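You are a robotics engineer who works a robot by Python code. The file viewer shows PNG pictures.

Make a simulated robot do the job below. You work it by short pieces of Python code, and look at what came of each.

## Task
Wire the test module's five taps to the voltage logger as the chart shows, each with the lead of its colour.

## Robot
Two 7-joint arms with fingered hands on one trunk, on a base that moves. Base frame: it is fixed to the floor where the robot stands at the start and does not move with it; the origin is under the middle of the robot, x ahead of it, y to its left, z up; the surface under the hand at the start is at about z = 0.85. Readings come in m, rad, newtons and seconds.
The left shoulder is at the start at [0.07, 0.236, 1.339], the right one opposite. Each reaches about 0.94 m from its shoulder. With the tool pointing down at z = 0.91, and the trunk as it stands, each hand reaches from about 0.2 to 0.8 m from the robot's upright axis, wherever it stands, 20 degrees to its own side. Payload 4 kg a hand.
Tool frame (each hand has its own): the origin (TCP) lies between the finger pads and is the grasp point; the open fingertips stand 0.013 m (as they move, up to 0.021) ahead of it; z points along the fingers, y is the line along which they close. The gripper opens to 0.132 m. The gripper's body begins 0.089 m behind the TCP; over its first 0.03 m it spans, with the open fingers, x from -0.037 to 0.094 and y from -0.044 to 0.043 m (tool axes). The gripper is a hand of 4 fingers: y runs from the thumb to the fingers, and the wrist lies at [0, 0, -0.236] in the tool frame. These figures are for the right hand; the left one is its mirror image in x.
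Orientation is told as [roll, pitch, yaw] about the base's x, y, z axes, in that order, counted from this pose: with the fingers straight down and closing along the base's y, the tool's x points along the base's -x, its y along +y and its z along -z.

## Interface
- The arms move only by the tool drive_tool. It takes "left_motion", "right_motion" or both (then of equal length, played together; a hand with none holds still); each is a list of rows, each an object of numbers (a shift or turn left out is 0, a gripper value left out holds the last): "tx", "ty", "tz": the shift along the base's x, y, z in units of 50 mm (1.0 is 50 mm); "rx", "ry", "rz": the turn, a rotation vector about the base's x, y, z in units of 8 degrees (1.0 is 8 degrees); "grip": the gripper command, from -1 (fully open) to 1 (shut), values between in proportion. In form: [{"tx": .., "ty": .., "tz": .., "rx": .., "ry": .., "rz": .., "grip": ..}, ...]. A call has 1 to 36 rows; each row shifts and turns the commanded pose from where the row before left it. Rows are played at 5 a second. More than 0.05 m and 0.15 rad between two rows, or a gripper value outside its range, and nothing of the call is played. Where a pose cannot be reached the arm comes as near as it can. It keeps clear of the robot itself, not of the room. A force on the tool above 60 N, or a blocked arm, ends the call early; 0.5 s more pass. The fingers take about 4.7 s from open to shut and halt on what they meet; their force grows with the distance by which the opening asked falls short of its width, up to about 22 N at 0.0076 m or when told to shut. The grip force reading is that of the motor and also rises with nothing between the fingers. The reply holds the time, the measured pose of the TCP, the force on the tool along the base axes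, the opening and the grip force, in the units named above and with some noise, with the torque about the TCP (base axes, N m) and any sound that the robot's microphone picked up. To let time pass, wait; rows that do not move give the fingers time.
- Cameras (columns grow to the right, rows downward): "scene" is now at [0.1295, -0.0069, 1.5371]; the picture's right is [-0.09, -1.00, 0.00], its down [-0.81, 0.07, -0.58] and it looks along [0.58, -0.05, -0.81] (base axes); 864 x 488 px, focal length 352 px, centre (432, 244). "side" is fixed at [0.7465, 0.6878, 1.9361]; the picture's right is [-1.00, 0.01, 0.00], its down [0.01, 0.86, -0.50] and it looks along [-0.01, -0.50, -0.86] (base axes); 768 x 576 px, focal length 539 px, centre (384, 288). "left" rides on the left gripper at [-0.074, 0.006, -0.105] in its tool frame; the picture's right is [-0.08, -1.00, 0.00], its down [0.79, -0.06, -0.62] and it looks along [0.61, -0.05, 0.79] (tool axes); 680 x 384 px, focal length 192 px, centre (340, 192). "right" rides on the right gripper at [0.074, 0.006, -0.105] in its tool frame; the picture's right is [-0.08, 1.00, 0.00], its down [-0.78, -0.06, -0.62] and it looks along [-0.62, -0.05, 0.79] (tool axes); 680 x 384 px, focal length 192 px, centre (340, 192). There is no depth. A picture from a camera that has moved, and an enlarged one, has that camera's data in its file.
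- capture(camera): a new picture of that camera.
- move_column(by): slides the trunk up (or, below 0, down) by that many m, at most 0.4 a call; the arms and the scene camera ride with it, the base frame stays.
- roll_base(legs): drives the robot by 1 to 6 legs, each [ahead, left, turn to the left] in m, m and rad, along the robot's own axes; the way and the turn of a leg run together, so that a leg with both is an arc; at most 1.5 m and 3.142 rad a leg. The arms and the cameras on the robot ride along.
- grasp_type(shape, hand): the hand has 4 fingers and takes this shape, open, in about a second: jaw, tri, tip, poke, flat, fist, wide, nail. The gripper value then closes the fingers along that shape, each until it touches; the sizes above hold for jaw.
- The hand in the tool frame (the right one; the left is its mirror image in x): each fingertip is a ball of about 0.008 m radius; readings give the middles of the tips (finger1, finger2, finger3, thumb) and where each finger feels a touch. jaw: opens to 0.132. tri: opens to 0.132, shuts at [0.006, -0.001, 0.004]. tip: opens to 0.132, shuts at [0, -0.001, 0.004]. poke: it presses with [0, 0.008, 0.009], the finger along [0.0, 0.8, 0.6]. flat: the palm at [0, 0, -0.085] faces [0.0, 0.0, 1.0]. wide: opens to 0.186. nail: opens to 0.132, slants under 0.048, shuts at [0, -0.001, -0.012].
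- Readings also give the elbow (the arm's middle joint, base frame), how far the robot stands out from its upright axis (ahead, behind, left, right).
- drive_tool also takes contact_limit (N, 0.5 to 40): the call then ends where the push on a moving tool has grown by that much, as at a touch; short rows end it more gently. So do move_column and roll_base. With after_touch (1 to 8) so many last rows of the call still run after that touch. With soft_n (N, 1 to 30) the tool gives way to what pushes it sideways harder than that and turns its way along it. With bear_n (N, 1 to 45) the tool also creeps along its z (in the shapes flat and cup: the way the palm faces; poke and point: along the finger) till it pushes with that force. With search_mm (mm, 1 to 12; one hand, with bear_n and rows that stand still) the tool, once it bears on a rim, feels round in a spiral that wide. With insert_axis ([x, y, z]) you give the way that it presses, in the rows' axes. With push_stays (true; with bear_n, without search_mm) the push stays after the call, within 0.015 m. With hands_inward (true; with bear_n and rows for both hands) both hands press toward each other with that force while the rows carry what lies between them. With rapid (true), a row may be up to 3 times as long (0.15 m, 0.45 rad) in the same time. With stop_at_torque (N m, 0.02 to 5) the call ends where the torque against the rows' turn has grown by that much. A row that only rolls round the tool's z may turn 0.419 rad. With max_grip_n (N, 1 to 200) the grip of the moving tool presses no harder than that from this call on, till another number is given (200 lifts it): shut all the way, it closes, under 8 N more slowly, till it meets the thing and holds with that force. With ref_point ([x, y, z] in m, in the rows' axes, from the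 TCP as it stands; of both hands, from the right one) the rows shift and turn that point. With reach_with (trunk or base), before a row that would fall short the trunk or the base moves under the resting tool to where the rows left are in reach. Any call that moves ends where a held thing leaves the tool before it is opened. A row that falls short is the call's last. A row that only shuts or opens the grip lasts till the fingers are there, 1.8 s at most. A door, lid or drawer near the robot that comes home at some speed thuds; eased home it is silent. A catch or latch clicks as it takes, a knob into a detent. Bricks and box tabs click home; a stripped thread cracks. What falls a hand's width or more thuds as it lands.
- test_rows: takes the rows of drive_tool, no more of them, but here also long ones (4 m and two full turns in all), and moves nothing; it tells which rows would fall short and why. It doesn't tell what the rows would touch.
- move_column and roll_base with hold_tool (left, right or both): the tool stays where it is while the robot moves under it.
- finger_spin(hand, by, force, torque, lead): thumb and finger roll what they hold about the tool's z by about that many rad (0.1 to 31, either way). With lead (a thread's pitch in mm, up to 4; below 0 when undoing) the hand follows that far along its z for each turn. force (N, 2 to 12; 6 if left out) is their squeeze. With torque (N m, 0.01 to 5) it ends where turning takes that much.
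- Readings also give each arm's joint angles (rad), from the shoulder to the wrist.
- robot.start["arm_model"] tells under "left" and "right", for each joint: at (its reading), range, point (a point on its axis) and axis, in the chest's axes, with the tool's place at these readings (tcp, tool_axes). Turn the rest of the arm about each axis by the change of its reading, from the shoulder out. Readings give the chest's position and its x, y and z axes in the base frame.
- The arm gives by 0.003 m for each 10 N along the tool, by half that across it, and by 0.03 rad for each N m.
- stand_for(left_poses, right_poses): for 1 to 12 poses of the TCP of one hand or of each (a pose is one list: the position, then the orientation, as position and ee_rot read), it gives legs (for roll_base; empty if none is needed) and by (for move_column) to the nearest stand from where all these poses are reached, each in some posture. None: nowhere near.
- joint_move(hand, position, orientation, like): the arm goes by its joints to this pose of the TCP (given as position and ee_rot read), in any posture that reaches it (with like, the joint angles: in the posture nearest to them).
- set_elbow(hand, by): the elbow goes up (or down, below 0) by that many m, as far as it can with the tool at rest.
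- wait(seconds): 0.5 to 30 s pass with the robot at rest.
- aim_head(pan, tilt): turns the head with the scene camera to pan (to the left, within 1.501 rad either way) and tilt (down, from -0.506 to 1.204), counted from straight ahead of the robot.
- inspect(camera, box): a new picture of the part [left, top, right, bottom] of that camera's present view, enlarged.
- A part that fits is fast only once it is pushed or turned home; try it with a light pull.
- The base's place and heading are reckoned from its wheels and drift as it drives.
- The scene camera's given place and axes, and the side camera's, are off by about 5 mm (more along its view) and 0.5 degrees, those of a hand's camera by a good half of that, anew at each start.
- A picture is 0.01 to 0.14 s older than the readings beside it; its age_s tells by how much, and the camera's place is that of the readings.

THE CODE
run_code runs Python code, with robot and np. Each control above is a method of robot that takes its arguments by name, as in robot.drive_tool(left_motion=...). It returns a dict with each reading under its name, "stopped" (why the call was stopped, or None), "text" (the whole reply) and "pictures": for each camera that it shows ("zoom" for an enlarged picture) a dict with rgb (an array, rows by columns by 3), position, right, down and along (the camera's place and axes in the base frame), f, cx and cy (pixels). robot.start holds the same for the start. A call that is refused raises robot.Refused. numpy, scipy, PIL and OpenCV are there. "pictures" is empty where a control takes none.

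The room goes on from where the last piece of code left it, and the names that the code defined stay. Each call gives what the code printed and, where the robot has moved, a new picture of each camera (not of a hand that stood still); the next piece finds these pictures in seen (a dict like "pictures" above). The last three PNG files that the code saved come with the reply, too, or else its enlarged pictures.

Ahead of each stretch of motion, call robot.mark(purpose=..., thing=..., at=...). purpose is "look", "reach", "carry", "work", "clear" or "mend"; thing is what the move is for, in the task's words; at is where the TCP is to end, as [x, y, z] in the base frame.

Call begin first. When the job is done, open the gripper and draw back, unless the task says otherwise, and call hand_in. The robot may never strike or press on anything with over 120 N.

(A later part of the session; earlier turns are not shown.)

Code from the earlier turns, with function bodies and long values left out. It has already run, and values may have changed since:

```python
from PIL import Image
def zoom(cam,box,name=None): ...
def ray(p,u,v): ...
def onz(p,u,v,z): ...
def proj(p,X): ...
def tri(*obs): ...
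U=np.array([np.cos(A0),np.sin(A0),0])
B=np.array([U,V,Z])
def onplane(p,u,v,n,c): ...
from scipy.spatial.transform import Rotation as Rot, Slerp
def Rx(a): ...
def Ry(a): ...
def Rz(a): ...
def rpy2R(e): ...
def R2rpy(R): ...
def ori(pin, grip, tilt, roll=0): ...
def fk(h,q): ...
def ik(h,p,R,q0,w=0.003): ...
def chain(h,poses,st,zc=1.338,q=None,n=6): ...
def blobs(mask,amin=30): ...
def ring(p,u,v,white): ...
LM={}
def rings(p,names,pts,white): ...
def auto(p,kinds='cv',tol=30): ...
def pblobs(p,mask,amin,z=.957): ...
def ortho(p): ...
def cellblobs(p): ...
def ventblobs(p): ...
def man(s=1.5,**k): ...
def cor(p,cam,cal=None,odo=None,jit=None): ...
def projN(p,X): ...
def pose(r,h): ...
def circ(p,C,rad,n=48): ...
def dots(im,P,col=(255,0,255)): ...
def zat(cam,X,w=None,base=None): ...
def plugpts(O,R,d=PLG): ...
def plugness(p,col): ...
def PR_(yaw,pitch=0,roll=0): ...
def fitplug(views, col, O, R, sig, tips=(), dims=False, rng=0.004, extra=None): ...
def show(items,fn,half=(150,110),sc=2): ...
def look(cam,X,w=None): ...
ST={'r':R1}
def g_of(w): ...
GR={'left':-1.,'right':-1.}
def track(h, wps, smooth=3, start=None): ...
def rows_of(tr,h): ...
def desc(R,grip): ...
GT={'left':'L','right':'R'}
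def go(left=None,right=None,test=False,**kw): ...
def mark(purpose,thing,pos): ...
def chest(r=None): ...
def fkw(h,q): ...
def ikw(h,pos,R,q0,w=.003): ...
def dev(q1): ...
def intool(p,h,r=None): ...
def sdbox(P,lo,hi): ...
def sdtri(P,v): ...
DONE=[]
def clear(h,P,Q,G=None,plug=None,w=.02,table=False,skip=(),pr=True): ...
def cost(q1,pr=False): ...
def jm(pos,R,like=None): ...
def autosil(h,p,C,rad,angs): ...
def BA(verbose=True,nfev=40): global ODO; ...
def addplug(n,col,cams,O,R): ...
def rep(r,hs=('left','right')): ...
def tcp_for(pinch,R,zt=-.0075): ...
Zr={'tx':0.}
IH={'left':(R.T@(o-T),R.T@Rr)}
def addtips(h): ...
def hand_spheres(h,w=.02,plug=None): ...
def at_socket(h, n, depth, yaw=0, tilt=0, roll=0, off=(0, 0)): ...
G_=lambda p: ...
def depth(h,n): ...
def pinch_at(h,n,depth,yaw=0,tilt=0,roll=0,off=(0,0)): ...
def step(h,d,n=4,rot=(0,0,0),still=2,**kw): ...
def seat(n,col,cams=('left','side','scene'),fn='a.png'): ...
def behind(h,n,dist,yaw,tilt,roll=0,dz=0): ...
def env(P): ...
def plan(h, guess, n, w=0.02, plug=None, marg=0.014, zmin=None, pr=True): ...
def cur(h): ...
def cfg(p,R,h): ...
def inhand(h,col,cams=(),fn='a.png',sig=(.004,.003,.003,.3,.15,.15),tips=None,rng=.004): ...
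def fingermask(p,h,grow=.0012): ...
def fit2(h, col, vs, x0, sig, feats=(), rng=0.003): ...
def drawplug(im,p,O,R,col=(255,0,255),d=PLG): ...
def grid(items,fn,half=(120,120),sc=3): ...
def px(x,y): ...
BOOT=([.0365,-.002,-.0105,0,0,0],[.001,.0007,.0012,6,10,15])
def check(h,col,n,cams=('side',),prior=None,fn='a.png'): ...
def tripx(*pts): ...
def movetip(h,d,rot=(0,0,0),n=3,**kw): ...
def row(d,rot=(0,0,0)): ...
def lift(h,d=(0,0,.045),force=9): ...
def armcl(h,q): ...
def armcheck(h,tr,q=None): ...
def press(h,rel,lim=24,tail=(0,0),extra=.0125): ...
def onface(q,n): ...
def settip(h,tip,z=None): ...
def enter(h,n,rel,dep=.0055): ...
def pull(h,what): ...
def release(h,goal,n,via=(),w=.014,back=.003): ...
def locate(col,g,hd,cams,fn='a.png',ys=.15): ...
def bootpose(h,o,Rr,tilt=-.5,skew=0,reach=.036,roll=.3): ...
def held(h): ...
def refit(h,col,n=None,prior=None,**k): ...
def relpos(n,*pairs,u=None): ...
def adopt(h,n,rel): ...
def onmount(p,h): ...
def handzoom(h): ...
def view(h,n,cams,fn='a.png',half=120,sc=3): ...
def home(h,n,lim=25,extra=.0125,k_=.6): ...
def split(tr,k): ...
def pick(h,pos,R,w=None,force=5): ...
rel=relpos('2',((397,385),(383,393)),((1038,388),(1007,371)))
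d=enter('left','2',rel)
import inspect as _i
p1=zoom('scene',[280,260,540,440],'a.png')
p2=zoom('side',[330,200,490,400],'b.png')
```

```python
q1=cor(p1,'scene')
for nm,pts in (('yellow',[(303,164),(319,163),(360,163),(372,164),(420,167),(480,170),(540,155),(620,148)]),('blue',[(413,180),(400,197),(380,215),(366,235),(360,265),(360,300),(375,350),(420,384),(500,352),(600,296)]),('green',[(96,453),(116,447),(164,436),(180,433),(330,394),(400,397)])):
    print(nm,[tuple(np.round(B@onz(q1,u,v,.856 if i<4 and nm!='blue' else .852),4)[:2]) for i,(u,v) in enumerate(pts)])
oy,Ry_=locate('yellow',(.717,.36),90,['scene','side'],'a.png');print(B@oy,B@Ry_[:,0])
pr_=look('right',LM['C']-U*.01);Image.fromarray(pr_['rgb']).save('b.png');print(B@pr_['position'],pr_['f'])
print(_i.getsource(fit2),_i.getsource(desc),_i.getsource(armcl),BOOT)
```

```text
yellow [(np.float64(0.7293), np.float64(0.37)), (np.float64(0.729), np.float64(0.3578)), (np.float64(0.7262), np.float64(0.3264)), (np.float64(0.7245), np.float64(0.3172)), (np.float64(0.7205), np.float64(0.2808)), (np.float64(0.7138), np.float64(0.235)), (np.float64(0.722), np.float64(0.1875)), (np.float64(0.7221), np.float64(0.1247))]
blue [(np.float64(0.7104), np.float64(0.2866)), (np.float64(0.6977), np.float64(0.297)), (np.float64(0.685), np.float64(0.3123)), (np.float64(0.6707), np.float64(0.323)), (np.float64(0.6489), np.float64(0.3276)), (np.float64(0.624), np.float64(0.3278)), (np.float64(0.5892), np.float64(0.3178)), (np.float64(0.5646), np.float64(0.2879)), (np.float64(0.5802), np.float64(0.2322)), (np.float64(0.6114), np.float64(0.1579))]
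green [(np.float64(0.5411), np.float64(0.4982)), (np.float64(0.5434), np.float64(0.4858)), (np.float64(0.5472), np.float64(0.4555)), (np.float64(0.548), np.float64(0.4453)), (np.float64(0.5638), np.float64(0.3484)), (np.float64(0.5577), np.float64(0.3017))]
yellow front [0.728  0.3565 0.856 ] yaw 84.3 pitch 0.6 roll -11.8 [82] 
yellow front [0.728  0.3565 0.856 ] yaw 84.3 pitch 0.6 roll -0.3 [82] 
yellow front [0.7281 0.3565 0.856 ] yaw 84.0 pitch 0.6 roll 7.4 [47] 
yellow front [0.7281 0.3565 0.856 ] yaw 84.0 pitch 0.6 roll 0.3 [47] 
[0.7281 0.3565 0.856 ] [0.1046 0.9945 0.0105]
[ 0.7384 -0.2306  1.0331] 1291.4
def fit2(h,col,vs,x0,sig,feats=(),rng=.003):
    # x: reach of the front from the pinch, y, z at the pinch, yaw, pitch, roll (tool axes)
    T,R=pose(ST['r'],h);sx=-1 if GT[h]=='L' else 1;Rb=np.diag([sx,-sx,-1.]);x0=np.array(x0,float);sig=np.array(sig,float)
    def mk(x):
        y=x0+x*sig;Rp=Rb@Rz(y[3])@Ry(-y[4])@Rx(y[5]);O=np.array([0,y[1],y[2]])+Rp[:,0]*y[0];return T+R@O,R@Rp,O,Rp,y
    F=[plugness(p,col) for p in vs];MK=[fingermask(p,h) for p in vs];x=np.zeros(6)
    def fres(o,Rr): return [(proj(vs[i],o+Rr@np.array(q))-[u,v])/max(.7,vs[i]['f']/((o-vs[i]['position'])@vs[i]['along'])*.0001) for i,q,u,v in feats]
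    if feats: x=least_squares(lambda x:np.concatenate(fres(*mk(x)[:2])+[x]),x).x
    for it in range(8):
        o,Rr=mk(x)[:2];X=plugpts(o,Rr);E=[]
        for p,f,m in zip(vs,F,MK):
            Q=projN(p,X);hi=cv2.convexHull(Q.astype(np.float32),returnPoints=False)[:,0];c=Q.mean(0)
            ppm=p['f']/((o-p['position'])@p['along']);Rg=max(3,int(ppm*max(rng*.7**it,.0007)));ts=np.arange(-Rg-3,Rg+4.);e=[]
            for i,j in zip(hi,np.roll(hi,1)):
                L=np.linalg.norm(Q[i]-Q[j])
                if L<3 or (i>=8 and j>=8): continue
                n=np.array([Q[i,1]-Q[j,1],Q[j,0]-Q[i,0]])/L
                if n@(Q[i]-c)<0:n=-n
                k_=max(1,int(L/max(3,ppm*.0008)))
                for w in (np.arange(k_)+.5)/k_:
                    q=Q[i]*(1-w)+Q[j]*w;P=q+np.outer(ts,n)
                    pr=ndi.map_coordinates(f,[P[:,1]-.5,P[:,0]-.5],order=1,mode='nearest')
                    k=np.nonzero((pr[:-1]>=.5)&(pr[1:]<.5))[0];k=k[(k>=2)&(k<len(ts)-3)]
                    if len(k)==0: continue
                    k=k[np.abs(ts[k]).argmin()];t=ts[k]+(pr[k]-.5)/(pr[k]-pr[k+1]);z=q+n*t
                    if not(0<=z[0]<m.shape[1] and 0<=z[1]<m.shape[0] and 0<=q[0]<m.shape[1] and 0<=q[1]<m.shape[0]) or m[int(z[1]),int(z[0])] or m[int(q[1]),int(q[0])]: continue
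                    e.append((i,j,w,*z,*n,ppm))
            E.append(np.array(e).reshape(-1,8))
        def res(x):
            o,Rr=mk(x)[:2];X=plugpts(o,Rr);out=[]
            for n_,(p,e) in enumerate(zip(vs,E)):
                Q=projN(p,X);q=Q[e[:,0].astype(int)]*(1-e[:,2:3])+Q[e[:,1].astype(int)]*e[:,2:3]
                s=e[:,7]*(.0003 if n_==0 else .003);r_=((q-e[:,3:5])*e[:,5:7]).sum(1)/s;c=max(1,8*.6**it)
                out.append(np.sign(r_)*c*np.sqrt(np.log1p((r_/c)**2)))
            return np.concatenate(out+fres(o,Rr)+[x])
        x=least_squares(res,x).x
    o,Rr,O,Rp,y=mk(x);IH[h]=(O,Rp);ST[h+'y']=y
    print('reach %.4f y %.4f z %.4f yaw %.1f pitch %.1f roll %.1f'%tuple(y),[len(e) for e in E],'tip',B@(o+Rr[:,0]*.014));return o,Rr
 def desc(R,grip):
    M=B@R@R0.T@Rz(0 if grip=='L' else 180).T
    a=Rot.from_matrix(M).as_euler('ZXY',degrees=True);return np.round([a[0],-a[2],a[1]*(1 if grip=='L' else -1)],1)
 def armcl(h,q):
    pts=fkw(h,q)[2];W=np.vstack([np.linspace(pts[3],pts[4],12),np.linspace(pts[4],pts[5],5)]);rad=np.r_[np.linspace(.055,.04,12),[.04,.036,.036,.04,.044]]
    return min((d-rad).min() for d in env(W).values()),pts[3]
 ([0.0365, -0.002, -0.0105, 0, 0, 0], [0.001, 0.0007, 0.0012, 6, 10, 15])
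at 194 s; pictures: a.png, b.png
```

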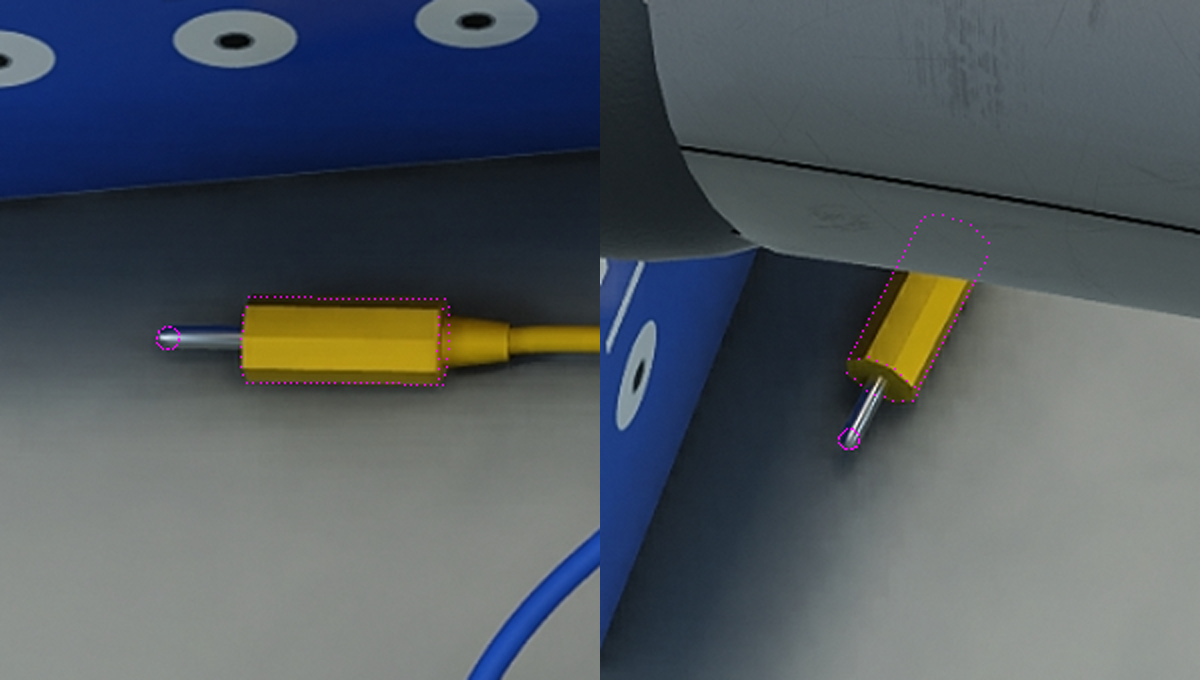

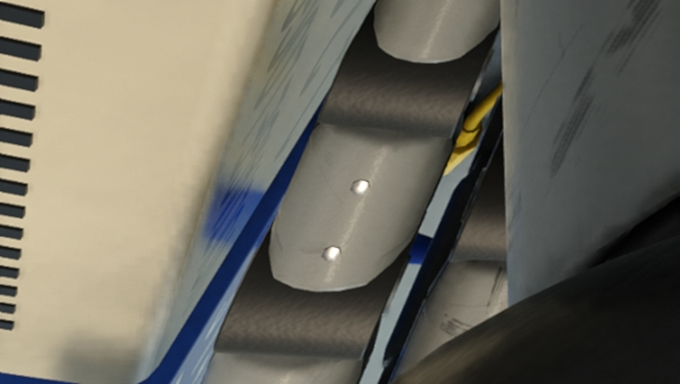

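```python
src=_i.getsource(hand_spheres)
src=src.replace("    q=np.array([[0,.1025","""    if plug is None and w>.048:
        t_=(w-.048)/.084;f=f*(1-t_)+t_*np.array([[0,.074,.005],[0,.069,-.018],[0,.056,-.05],[0,.03,-.095]]);th=th*(1-t_)+t_*np.array([[0,-.076,.004],[0,-.071,-.019],[0,-.06,-.05],[0,-.03,-.09]])
    q=np.array([[0,.1025""")
exec(src)
h='left'
Rg=ori(76,'L',0,1.5);thumb=np.array([0,-.076,.004])
pg=np.array([.734,.321,.885])-B@Rg@thumb;print(pg)
GT[h]='R';g=cfg(pg,Rg,h);print(g)
c=cur(h);T,R=pose(ST['r'],h);up=np.array(c[:3])+[-.003,0,0]-B@R[:,2]*.018
from scipy.interpolate import PchipInterpolator,CubicSpline
def spl(h,keys,ws=None):
    # keys: (row index, u,v,z,heading,tilt,roll)
    k=np.array(keys,float);n=int(k[-1,0]);Y=PchipInterpolator(k[:,0],k[:,1:])(np.arange(1,n+1))
    return [(y[:3],ori(y[3],GT[h],y[4],y[5]),None if ws is None else float(np.interp(i+1,*ws)),1) for i,y in enumerate(Y)]
wp=spl(h,[[0,*up,*c[3:]],[3,.708,.10,.938,-4,4,21],[8,.68,.21,.955,-40,2,10],[13,.655,.30,.945,-85,0,1],[17,.657,.335,.915,-102,0,-1.5],[21,*g]],([0,2,20],[.014,.02,.132]))
tr=track(h,[(c[:3],R,.014,1),(up,R,None,3)]+wp,smooth=1);clear(h,*tr,table=True);armcheck(h,tr)
for i in range(4,len(tr[0]),2): print(i,end=' ');clear(h,tr[0][i:i+1],tr[1][i:i+1],tr[2][i:i+1],table=True)
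print(max(Rot.from_matrix(a@b.T).magnitude() for a,b in zip(tr[1][1:],tr[1])))
```

```text
[0.6604 0.3394 0.891 ]
[np.float64(0.6603843920317951), np.float64(0.33935443251279906), np.float64(0.8909880773713006), np.float64(-104.0), np.float64(-0.0), np.float64(1.5)]
left clear {'module': (0.0129, 'thumb', 25), 'logger': (0.005, 'idle', 0), 'board': (0.0175, 'cam', 6), 'rib1': (0.0148, 'idle', 9), 'plugA': (0.0246, 'thumb', 24), 'plug3': (0.0099, 'finger', 1), 'plug2': (0.0027, 'thumb', 0), 'table': (0.0254, 'thumb', 25)}
arm clearance 0.041 ik err 0.000 [ 1.56  0.36 -2.02  2.06 -1.17 -0.19 -0.17] elbow [0.6951 0.5936 1.3183]
4 left clear {'logger': (0.0098, 'idle', 0), 'board': (0.0254, 'cam', 0), 'plug3': (0.0276, 'finger', 0), 'plug2': (0.0158, 'finger', 0)}
6 left clear {'logger': (0.0234, 'idle', 0), 'board': (0.0175, 'cam', 0)}
8 left clear {}
10 left clear {'module': (0.0272, 'thumb', 0), 'rib1': (0.0251, 'idle', 0)}
12 left clear {'module': (0.0239, 'thumb', 0)}
14 left clear {'module': (0.0237, 'thumb', 0)}
16 left clear {'module': (0.0262, 'thumb', 0)}
18 left clear {'module': (0.0255, 'thumb', 0)}
20 left clear {'module': (0.0238, 'thumb', 0)}
22 left clear {'module': (0.021, 'thumb', 0), 'plugA': (0.0259, 'thumb', 0)}
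24 left clear {'module': (0.0137, 'thumb', 0), 'plugA': (0.0246, 'thumb', 0)}
0.1793622207354177
at 194 s; pictures: none, as the robot has not moved
```

```python
wp=spl(h,[[0,*up,*c[3:]],[3,.708,.10,.938,-5,4,21],[8,.682,.20,.955,-37,2,11],[14,.655,.30,.945,-82,0,1.5],[18,.657,.333,.915,-100,0,-1],[22,*g]],([0,2,21],[.014,.02,.132]))
tr=track(h,[(c[:3],R,.014,1),(up,R,None,3)]+wp,smooth=1);clear(h,*tr,table=True)
print(max(Rot.from_matrix(a@b.T).magnitude() for a,b in zip(tr[1][1:],tr[1])))
mark('reach','yellow lead\'s free plug',pg)
GT[h]='L'
r=go(left=tr)
print(r['left_fingertips'])
oy,Ry_=locate('yellow',(.728,.3565),84,['left'],'a.png');print(B@oy,B@Ry_[:,0])
pr_=look('right',LM['C']-U*.01);Image.fromarray(pr_['rgb']).save('b.png')
it=seat('2','blue',('right','scene','left'),'c.png')
```

```text
left clear {'module': (0.0129, 'thumb', 26), 'logger': (0.005, 'idle', 0), 'board': (0.0184, 'cam', 6), 'rib1': (0.0147, 'idle', 9), 'plugA': (0.0246, 'thumb', 25), 'plug3': (0.0099, 'finger', 1), 'plug2': (0.0027, 'thumb', 0), 'table': (0.0254, 'thumb', 26)}
0.14719891225421436
t 199.9 stopped: None {}
  left [0.6572 0.3393 0.8907] pin/tilt/roll [75.7 -0.   1.3] F [ 0.4  0.1 -0.2] w 0.1157 gf 0.2 None
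    tips [0.0003 0.0687 0.0045] [-0.0006 -0.0702  0.0034] q [1.639, 0.323, -2.11, 2.086, -1.084, -0.169, -0.126] elbow [0.7  0.58 1.34]
[[-0.0225, 0.1031, -0.0121], [0.0003, 0.0687, 0.0045], [0.0231, 0.1023, -0.0119], [-0.0006, -0.0702, 0.0034]]
yellow front [0.7295 0.3577 0.8559] yaw 83.9 pitch 0.3 roll 0.7 [55] 
yellow front [0.7294 0.3576 0.8559] yaw 84.0 pitch 0.5 roll -1.2 [56] 
[0.7294 0.3576 0.8559] [0.1037 0.9946 0.009 ]
at 200 s; pictures: scene, left, side, a.png, b.png, c.png
```

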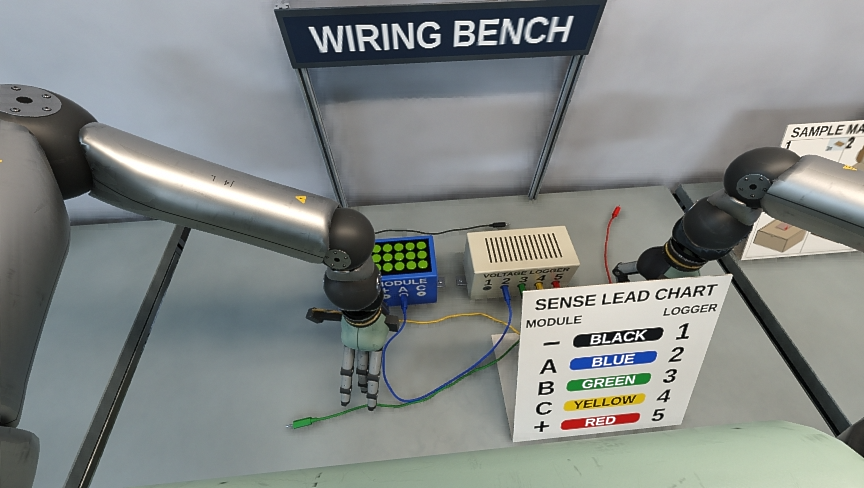

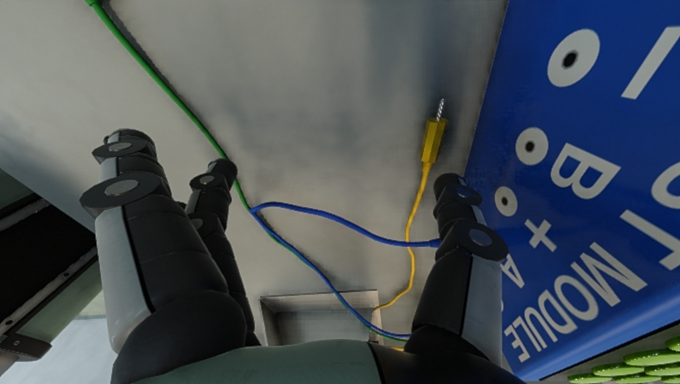

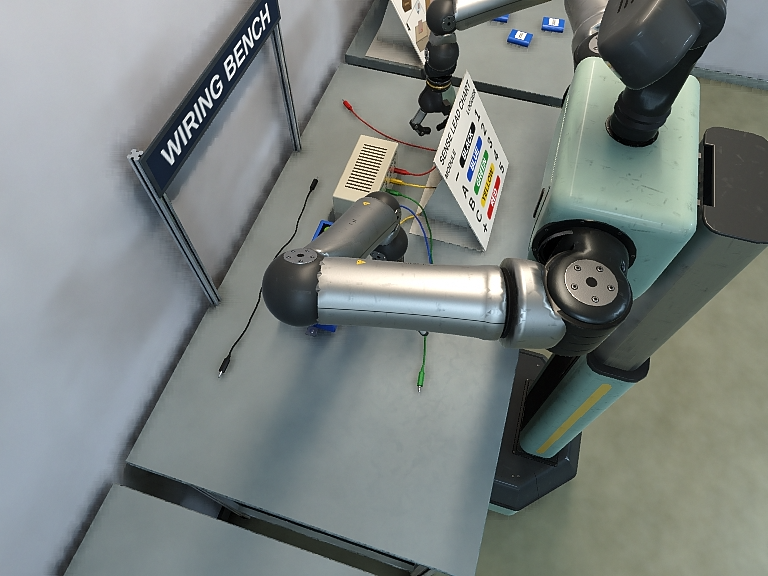

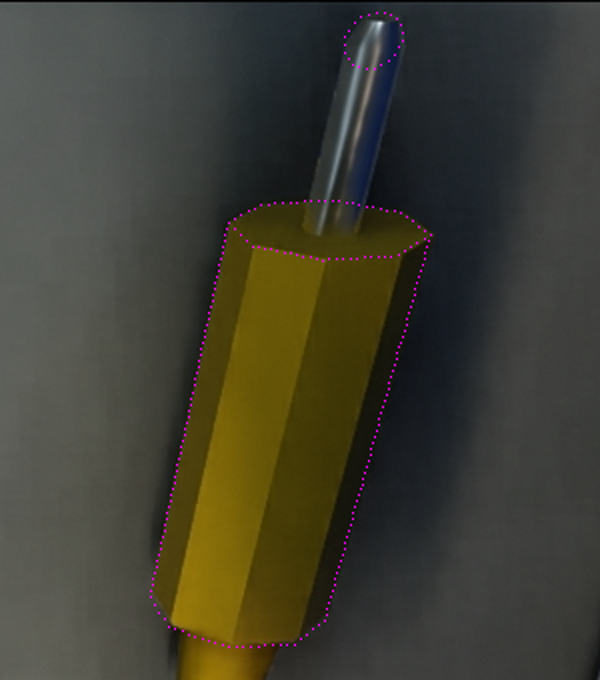

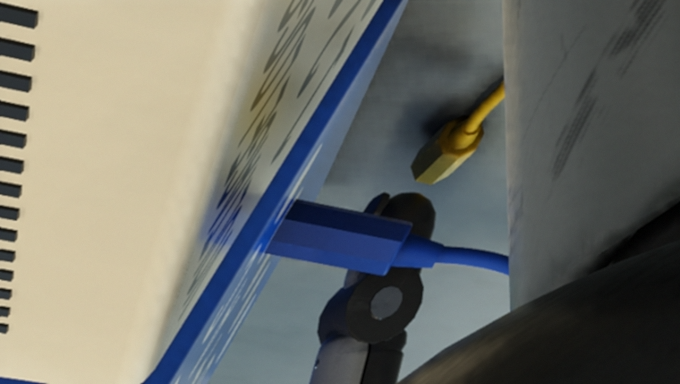

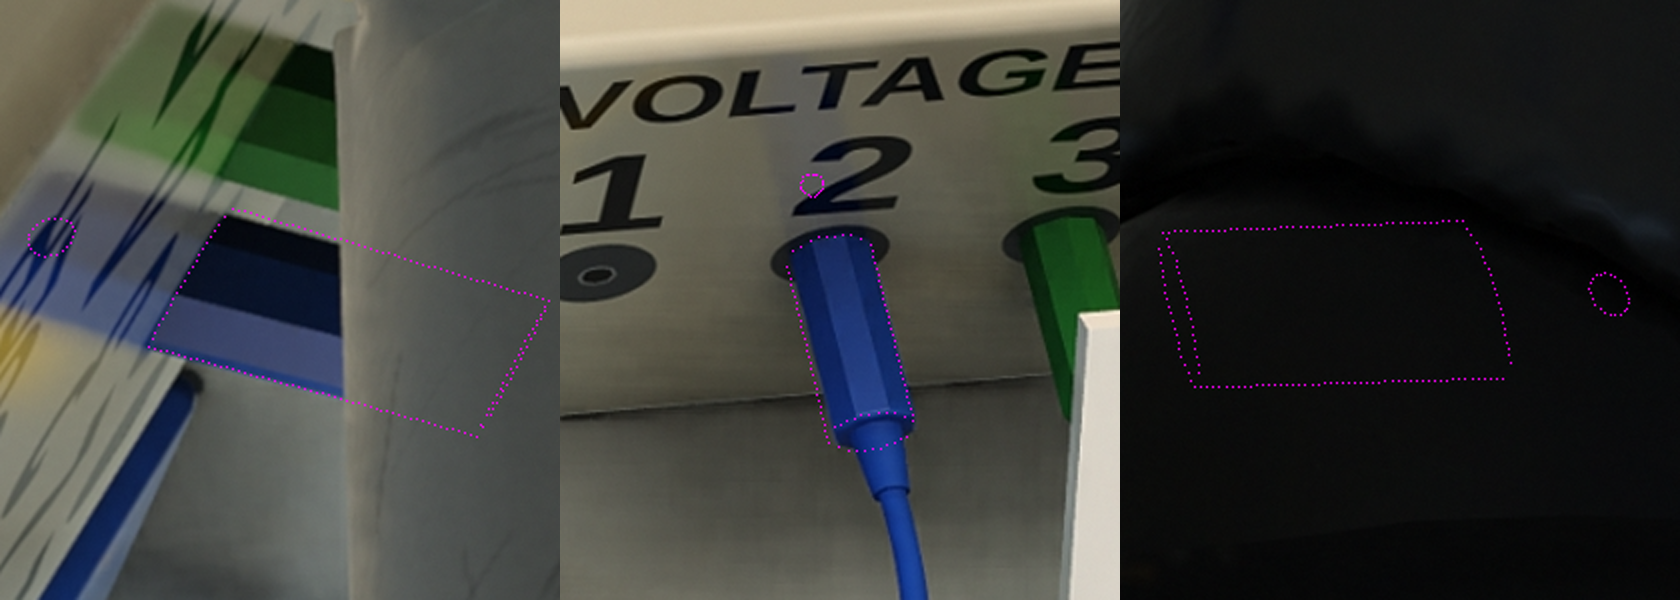

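```python
r_=robot.capture(camera='left');print({k:v for k,v in r_.items() if k not in('pictures','text')})
T,R=pose(ST['r'],'left')
pl=cor(zoom('left',[390,140,560,330]),'left');im=pl['rgb'].copy()
t=np.linspace(0,6.28,50)
def circ(p,X,rad,im,col=(255,0,255)):
    d=X-p['position'];d/=np.linalg.norm(d);a=np.cross(d,[.3,.2,.9]);a/=np.linalg.norm(a);b=np.cross(d,a)
    dots(im,projN(p,X+rad*(np.outer(np.cos(t),a)+np.outer(np.sin(t),b))),col)
pr_=look('right',T+R@np.array([0,-.07,-.02]));im2=pr_['rgb'].copy()
for p_,i_ in ((pl,im),(pr_,im2)):
    circ(p_,T+R@np.array([-.0006,-.0702,.0034]),.0095,i_);circ(p_,T+R@np.array([0,-.076,.004]),.0095,i_,(0,255,255))
Image.fromarray(im).save('a.png');Image.fromarray(im2).save('b.png')
```

```text
{'stopped': None, 'taken': ''}
at 200 s; pictures: a.png, b.png
```

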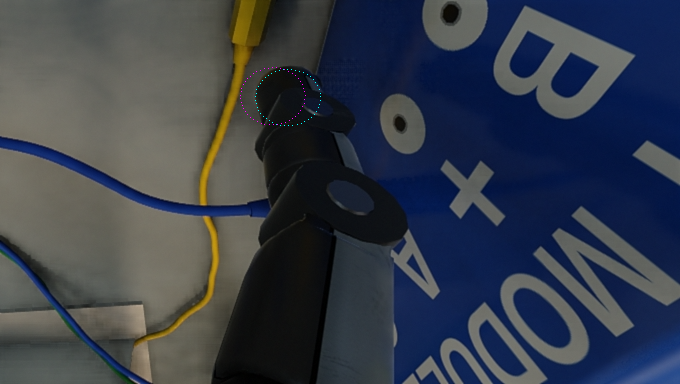

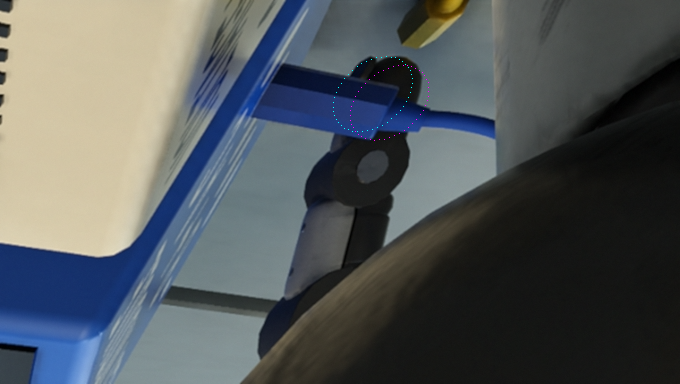

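```python
h='left';T,R=pose(ST['r'],h);b=B@T
p0=np.array([.7400,.3205,.8608])-B@R@thumb;print(p0-b)
p1_=p0+[-.062,.038,0]
wp=[(b+(p0-b)*[.55,.55,.3],R,None,1),(b+(p0-b)*[.9,.9,.55],R,None,1),(b+(p0-b)*[1,1,.8],R,None,1),(p0,R,None,2),(p0+[-.003,.001,0],R,None,1),(p1_,R,None,10)]
mark('work',"yellow lead's free plug, drawn out from the module's face",p1_)
r=go(left=track(h,wp,smooth=1),contact_limit=6)
```

```text
[ 0.0092 -0.0001 -0.0242]
t 204.9 stopped: None {}
  left [0.6041 0.3755 0.8663] pin/tilt/roll [75.6  0.1  1.2] F [-0.7 -0.2  0.6] w 0.1319 gf 0.1 None
    tips [0.0008 0.0738 0.0054] [-0.0006 -0.0759  0.0044] q [1.58, 0.393, -2.196, 2.227, -1.051, -0.337, -0.087] elbow [0.69 0.61 1.32]
at 205 s; pictures: scene, left, side
```

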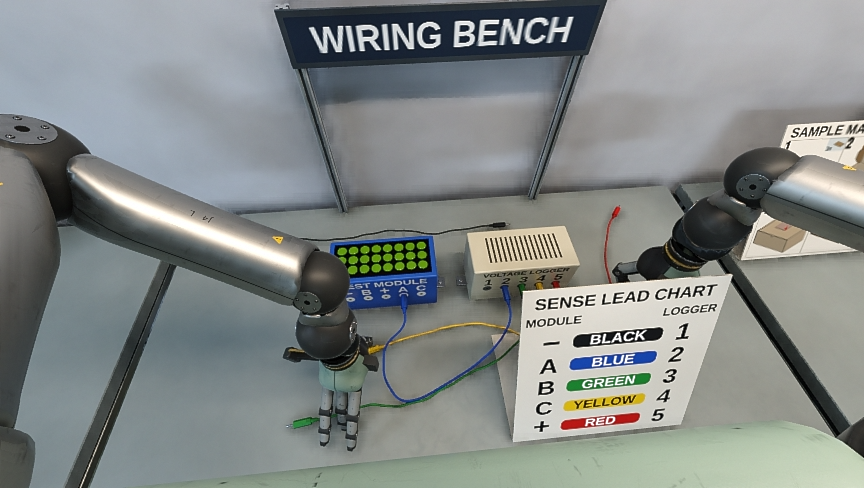

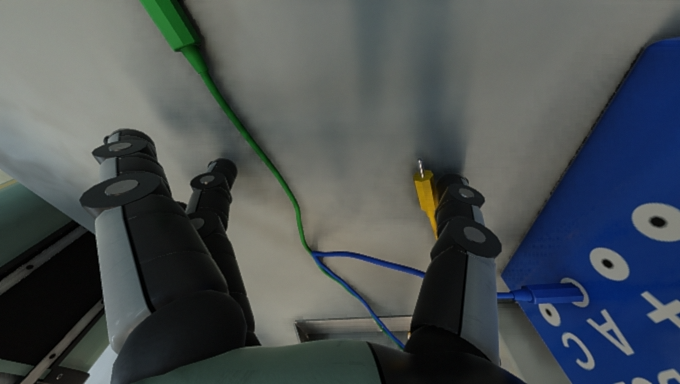

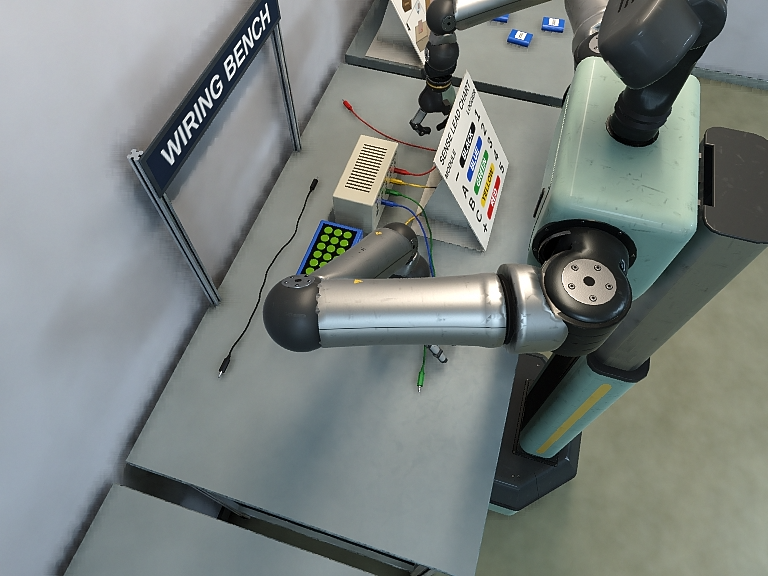

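```python
pl=cor(seen['left'],'left');print(B@onz(pl,423,176,.856),B@onz(pl,430,208,.856))
g0=B@onz(pl,423,176,.856)
oy,Ry_=locate('yellow',g0[:2],105,['left'],'a.png');print(B@oy,B@Ry_[:,0])
p1=zoom('scene',[330,290,470,390],'b.png')
pr_=look('right',oy);Image.fromarray(pr_['rgb']).save('c.png')
```

```text
[0.662  0.3665 0.856 ] [0.6699 0.3357 0.856 ]
yellow front [0.6617 0.3669 0.856 ] yaw 104.2 pitch 0.3 roll -2.5 [71] 
yellow front [0.6617 0.3669 0.856 ] yaw 104.3 pitch 0.4 roll 0.1 [72] 
Traceback (most recent call last):
  File "code17", line 61, in show
    im=p['rgb'].copy();drawplug(im,p,O,R);u,v=proj(p,O-R[:,0]*.008).astype(int)
                       ~~~~~~~~^^^^^^^^^^
  File "code55", line 52, in drawplug
    dots(im,circ(p,O+R[:,0]*(d['P']-.0017),.0017,24),col)
            ~~~~^^^^^^^^^^^^^^^^^^^^^^^^^^^^^^^^^^^^
  File "code101", line 7, in circ
    dots(im,projN(p,X+rad*(np.outer(np.cos(t),a)+np.outer(np.sin(t),b))),col)
    ~~~~^^^^^^^^^^^^^^^^^^^^^^^^^^^^^^^^^^^^^^^^^^^^^^^^^^^^^^^^^^^^^^^^^^^^^
  File "code15", line 9, in dots
    if 0<=u<im.shape[1] and 0<=v<im.shape[0]: im[int(v),int(u)]=col
            ^^^^^^^^
AttributeError: 'int' object has no attribute 'shape'
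at 205 s; pictures: 418_zoom.png
```

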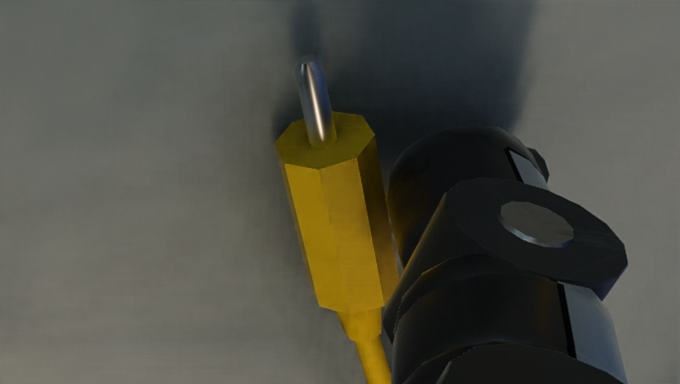

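```python
def circ(p,X,rad,n=24):
    t=np.linspace(0,6.283,n);d=X-p['position'];d=d/np.linalg.norm(d);a=np.cross(d,[.3,.2,.9]);a/=np.linalg.norm(a);b=np.cross(d,a)
    return projN(p,X+rad*(np.outer(np.cos(t),a)+np.outer(np.sin(t),b)))
oy,Ry_=locate('yellow',g0[:2],105,['left'],'a.png');print(B@oy,B@Ry_[:,0],B@(oy-Ry_[:,0]*.036))
p1=zoom('scene',[330,290,470,390],'b.png')
pr_=look('right',oy);Image.fromarray(pr_['rgb']).save('c.png')
```

```text
yellow front [0.6617 0.3669 0.856 ] yaw 104.2 pitch 0.3 roll -2.5 [71] 
yellow front [0.6617 0.3669 0.856 ] yaw 104.3 pitch 0.4 roll 0.1 [72] 
[0.6617 0.3669 0.856 ] [-0.2462  0.9692  0.007 ] [0.6705 0.332  0.8557]
at 205 s; pictures: a.png, b.png, c.png
```

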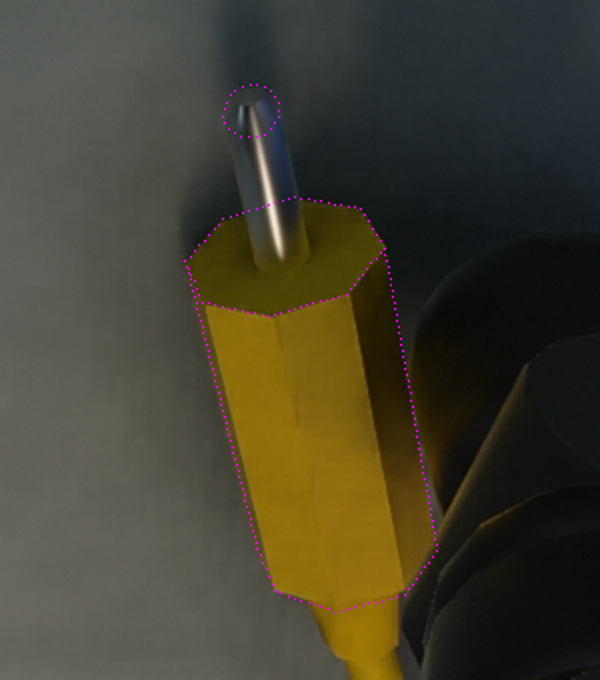

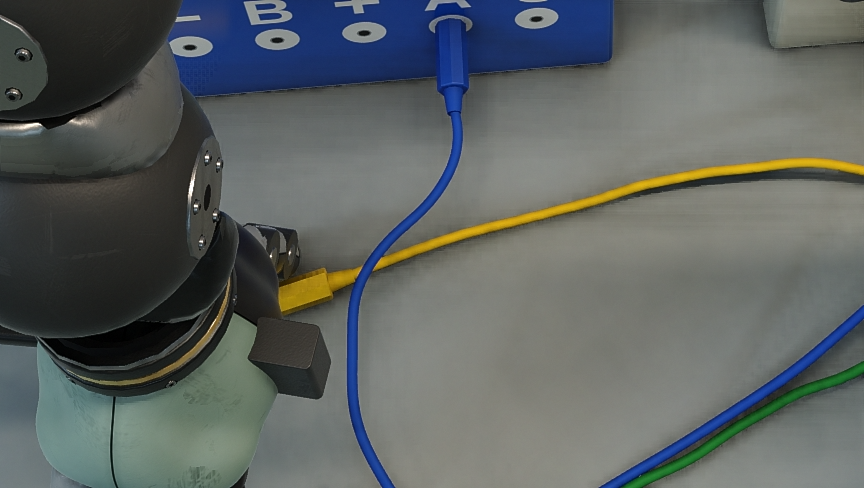

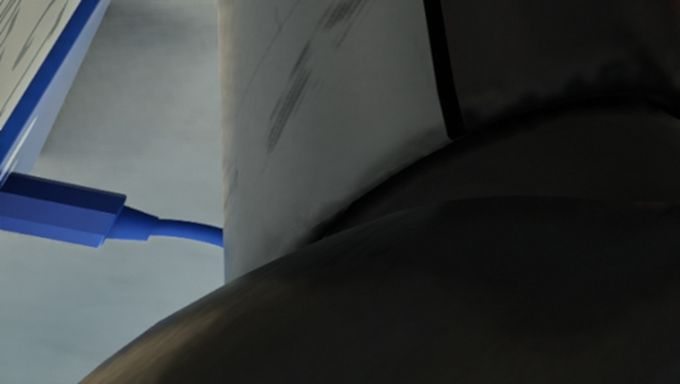

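```python
h='left';c=cur(h)
pb,Rb_=bootpose(h,oy,Ry_,tilt=1,reach=.017)
g=cfg(pb+[0,0,.02],Rb_,h);print(g)
wp=spl(h,[[0,*c],[3,c[0]+.010,c[1]-.002,.882,79,0,1],[12,.640,.360,.882,93,.5,.6],[21,*g]],([0,19],[.132,.021]))
tr=track(h,wp,smooth=1);clear(h,*tr,table=True)
mark('reach',"yellow lead's free plug",pb)
r=go(left=tr)
oy,Ry_=locate('yellow',(B@oy)[:2],104,['left'],'a.png');print(B@oy,B@Ry_[:,0],B@(oy-Ry_[:,0]*.036))
p1=zoom('left',[240,110,440,290],'b.png')
```

```text
[np.float64(0.6640427141155577), np.float64(0.350109773098687), np.float64(0.8685106698137097), np.float64(104.3), np.float64(1.0), np.float64(0.3)]
left clear {'module': (0.0219, 'thumb', 21), 'table': (0.0011, 'thumb', 0)}
t 209.6 stopped: None {}
  left [0.6641 0.3495 0.8696] pin/tilt/roll [104.5   0.9   0.5] F [-0.6  0.3 -0.5] w 0.0209 gf 0.1 None
    tips [-0.0007  0.0168 -0.0113] [-0.0004 -0.0217 -0.0132] q [1.562, 0.36, -2.096, 2.039, -1.107, -0.227, 0.305] elbow [0.69 0.59 1.31]
yellow front [0.6619 0.3658 0.8561] yaw 103.9 pitch 0.2 roll -0.9 [81] 
yellow front [0.6619 0.3657 0.8561] yaw 103.9 pitch 0.4 roll 0.0 [81] 
[0.6619 0.3657 0.8561] [-0.2409  0.9705  0.0067] [0.6706 0.3308 0.8559]
at 210 s; pictures: scene, left, side, a.png, b.png
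```

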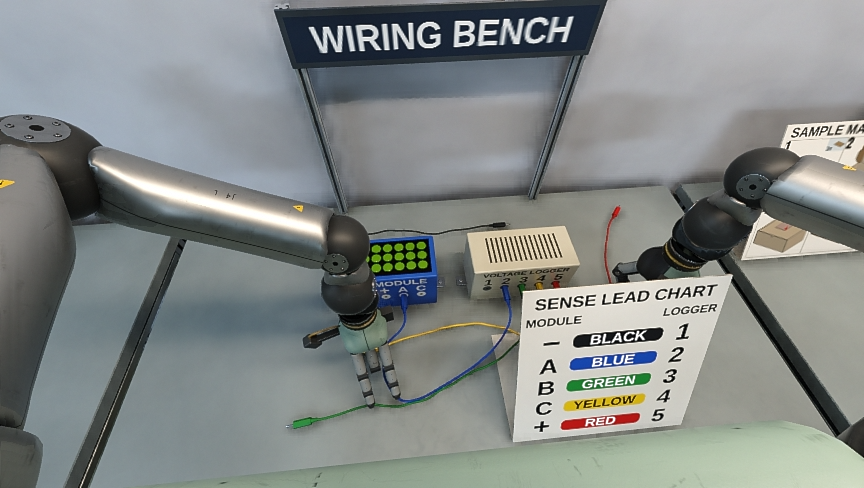

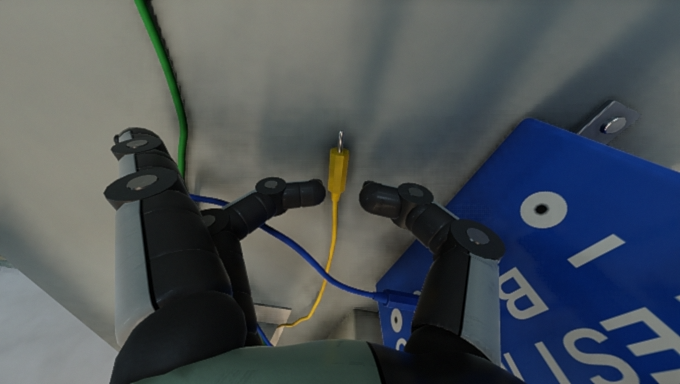

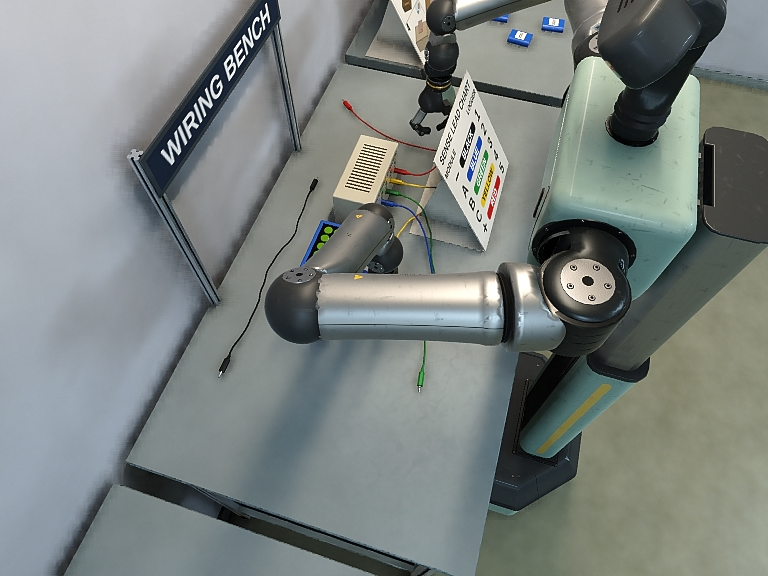

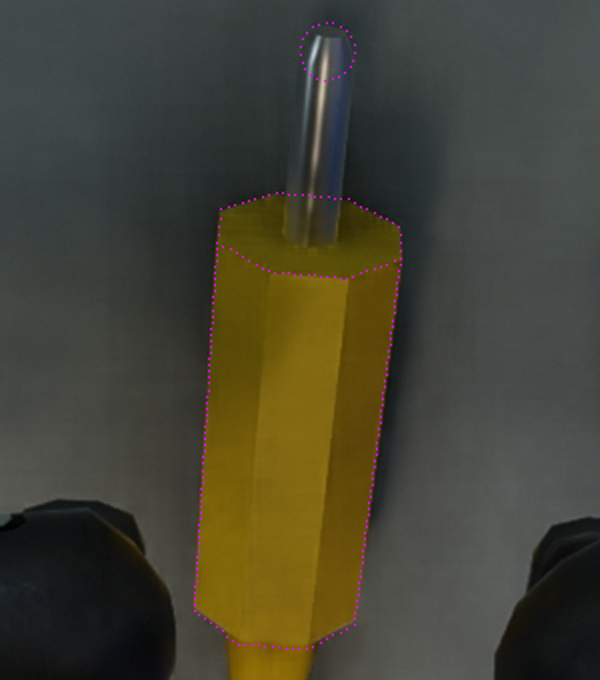

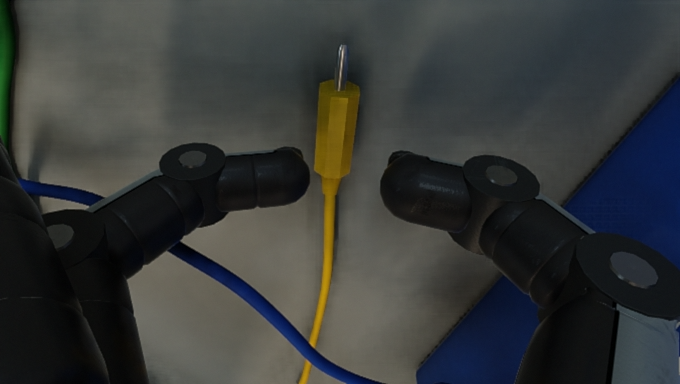

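```python
pp,Rp_=bootpose(h,oy,Ry_,tilt=1,reach=.036);pb,_=bootpose(h,oy,Ry_,tilt=1,reach=.021)
mark('reach',"yellow lead's free plug",pp)
r=go(left=track(h,[(pb+[0,0,.007],Rp_,.017,3),(pp+[0,0,.0025],Rp_,.016,4)],smooth=1),contact_limit=5)
def pinch(h,pos,force=5):
    r=ST['r'];e=np.clip(pos-B@pose(r,h)[0],-.003,.003)*.8
    r=robot.drive_tool(**{h+'_motion':[row([e[0],e[1],-.0012]),row([0,0,-.0018]),Zr,Zr]},bear_n=3,insert_axis=[0,0,-1]);rep(r,[h])
    r=robot.drive_tool(**{h+'_motion':[{'grip':1.},Zr]},max_grip_n=force);GR[h]=1.;rep(r,[h]);return r
if not r['stopped']:
    oy,Ry_=locate('yellow',(B@oy)[:2],104,['left'],'a.png');pp2,_=bootpose(h,oy,Ry_,tilt=1,reach=.036);print(pp,pp2)
    if np.linalg.norm(pp2-pp)<.002: r=pinch(h,pp2);print(held(h))
p1=zoom('left',[240,110,440,290],'b.png')
```

```text
t 211.4 stopped: None {}
  left [0.6696 0.3317 0.8507] pin/tilt/roll [104.1   1.    0.2] F [ 0.3 -0.1 -0.2] w 0.0166 gf 0.1 None
    tips [-0.0007  0.0168 -0.0113] [-0.0002 -0.0177 -0.0122] q [1.529, 0.29, -2.114, 1.962, -1.079, -0.234, 0.295] elbow [0.7  0.57 1.31]
yellow front [0.6613 0.368  0.8562] yaw 103.9 pitch -0.1 roll -1.5 [83] 
yellow front [0.6613 0.3681 0.8562] yaw 103.9 pitch -0.3 roll -0.1 [84] 
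[0.6687 0.3305 0.8485] [0.6681 0.3328 0.8485]
at 211 s; pictures: scene, left, side, a.png, b.png
```

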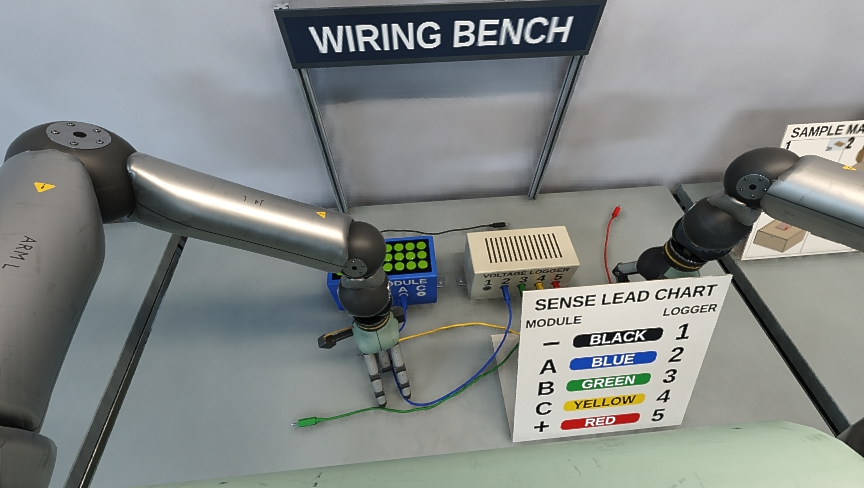

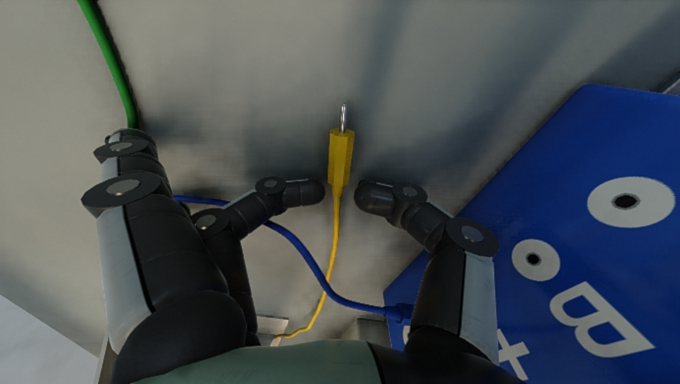

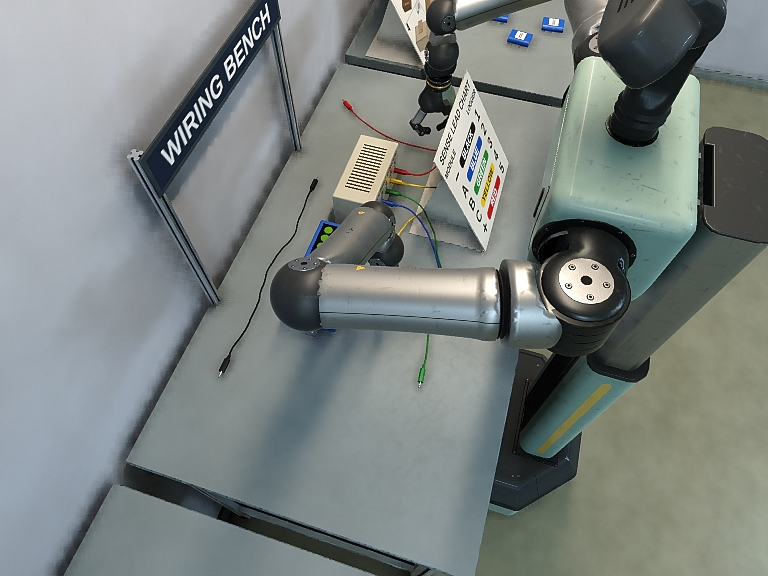

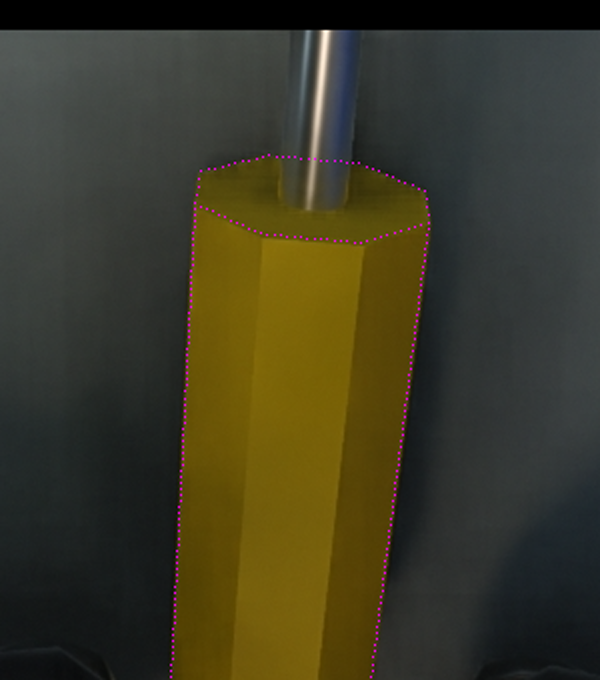

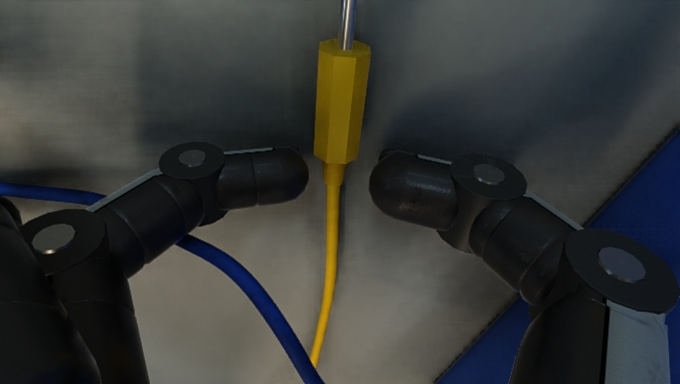

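```python
r=pinch(h,pp2);print(held(h))
if held(h):
    pC,RC=at_socket(h,'C',-.006,0,5,25)
    mark('carry',"yellow plug to module tap C",[.70,.245,.894])
    r=lift(h,(-.004,0,.04))
    IH[h]=(np.array([-.0365,-.002,-.0105]),np.diag([-1,1,-1.]))
    check(h,'yellow',None,cams=(),prior=BOOT)
p1=zoom('scene',[300,260,540,440],'b.png')
```

```text
t 212.4 stopped: None {'left_mean force': [0.34, 0.28, 4.59], 'right_mean force': [-0.26, -0.05, -0.16]}
  left [0.6694 0.3325 0.846 ] pin/tilt/roll [104.1   0.9   0.2] F [ 0.1 -0.7  4.9] w 0.0172 gf 0.1 [None, [0.0011, 0.0148, -0.0033], None, [0.0, -0.0178, -0.0025]]
    tips [-0.0007  0.0168 -0.0113] [ 0.     -0.018  -0.0125] q [1.522, 0.29, -2.117, 1.957, -1.073, -0.241, 0.29] elbow [0.7  0.57 1.3 ]
t 213.9 stopped: None {'left_mean force': [-0.63, 0.27, 4.34], 'right_mean force': [0.09, 0.01, -0.19]}
  left [0.6661 0.3326 0.8469] pin/tilt/roll [103.9   1.    0.8] F [-2.5  0.1  4.1] w 0.0041 gf 4.9 [[-0.0234, 0.0985, -0.002], [-0.0006, 0.0021, -0.0106], [0.023, 0.0987, -0.0025], [-0.0023, -0.0054, -0.0109]]
    tips [ 0.0005  0.0081 -0.0121] [ 0.0005 -0.012  -0.013 ] q [1.52, 0.291, -2.115, 1.953, -1.072, -0.229, 0.283] elbow [0.7  0.58 1.3 ]
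True
t 215.4 stopped: None {}
  left [0.6627 0.3334 0.8852] pin/tilt/roll [103.9   1.1   0.1] F [-0.6 -0.6 -0.7] w 0.0014 gf 9.4 [None, [-0.0005, 0.0023, -0.0102], None, [-0.0008, -0.0045, -0.01]]
    tips [ 0.0004  0.007  -0.0111] [ 0.0001 -0.0106 -0.0131] q [1.588, 0.309, -2.066, 2.051, -1.138, -0.199, 0.363] elbow [0.7  0.58 1.32]
reach 0.0373 y -0.0020 z -0.0101 yaw 1.7 pitch -3.4 roll 1.8 [68] tip [0.651  0.3831 0.8932]
at 215 s; pictures: scene, left, side, a.png, b.png
```

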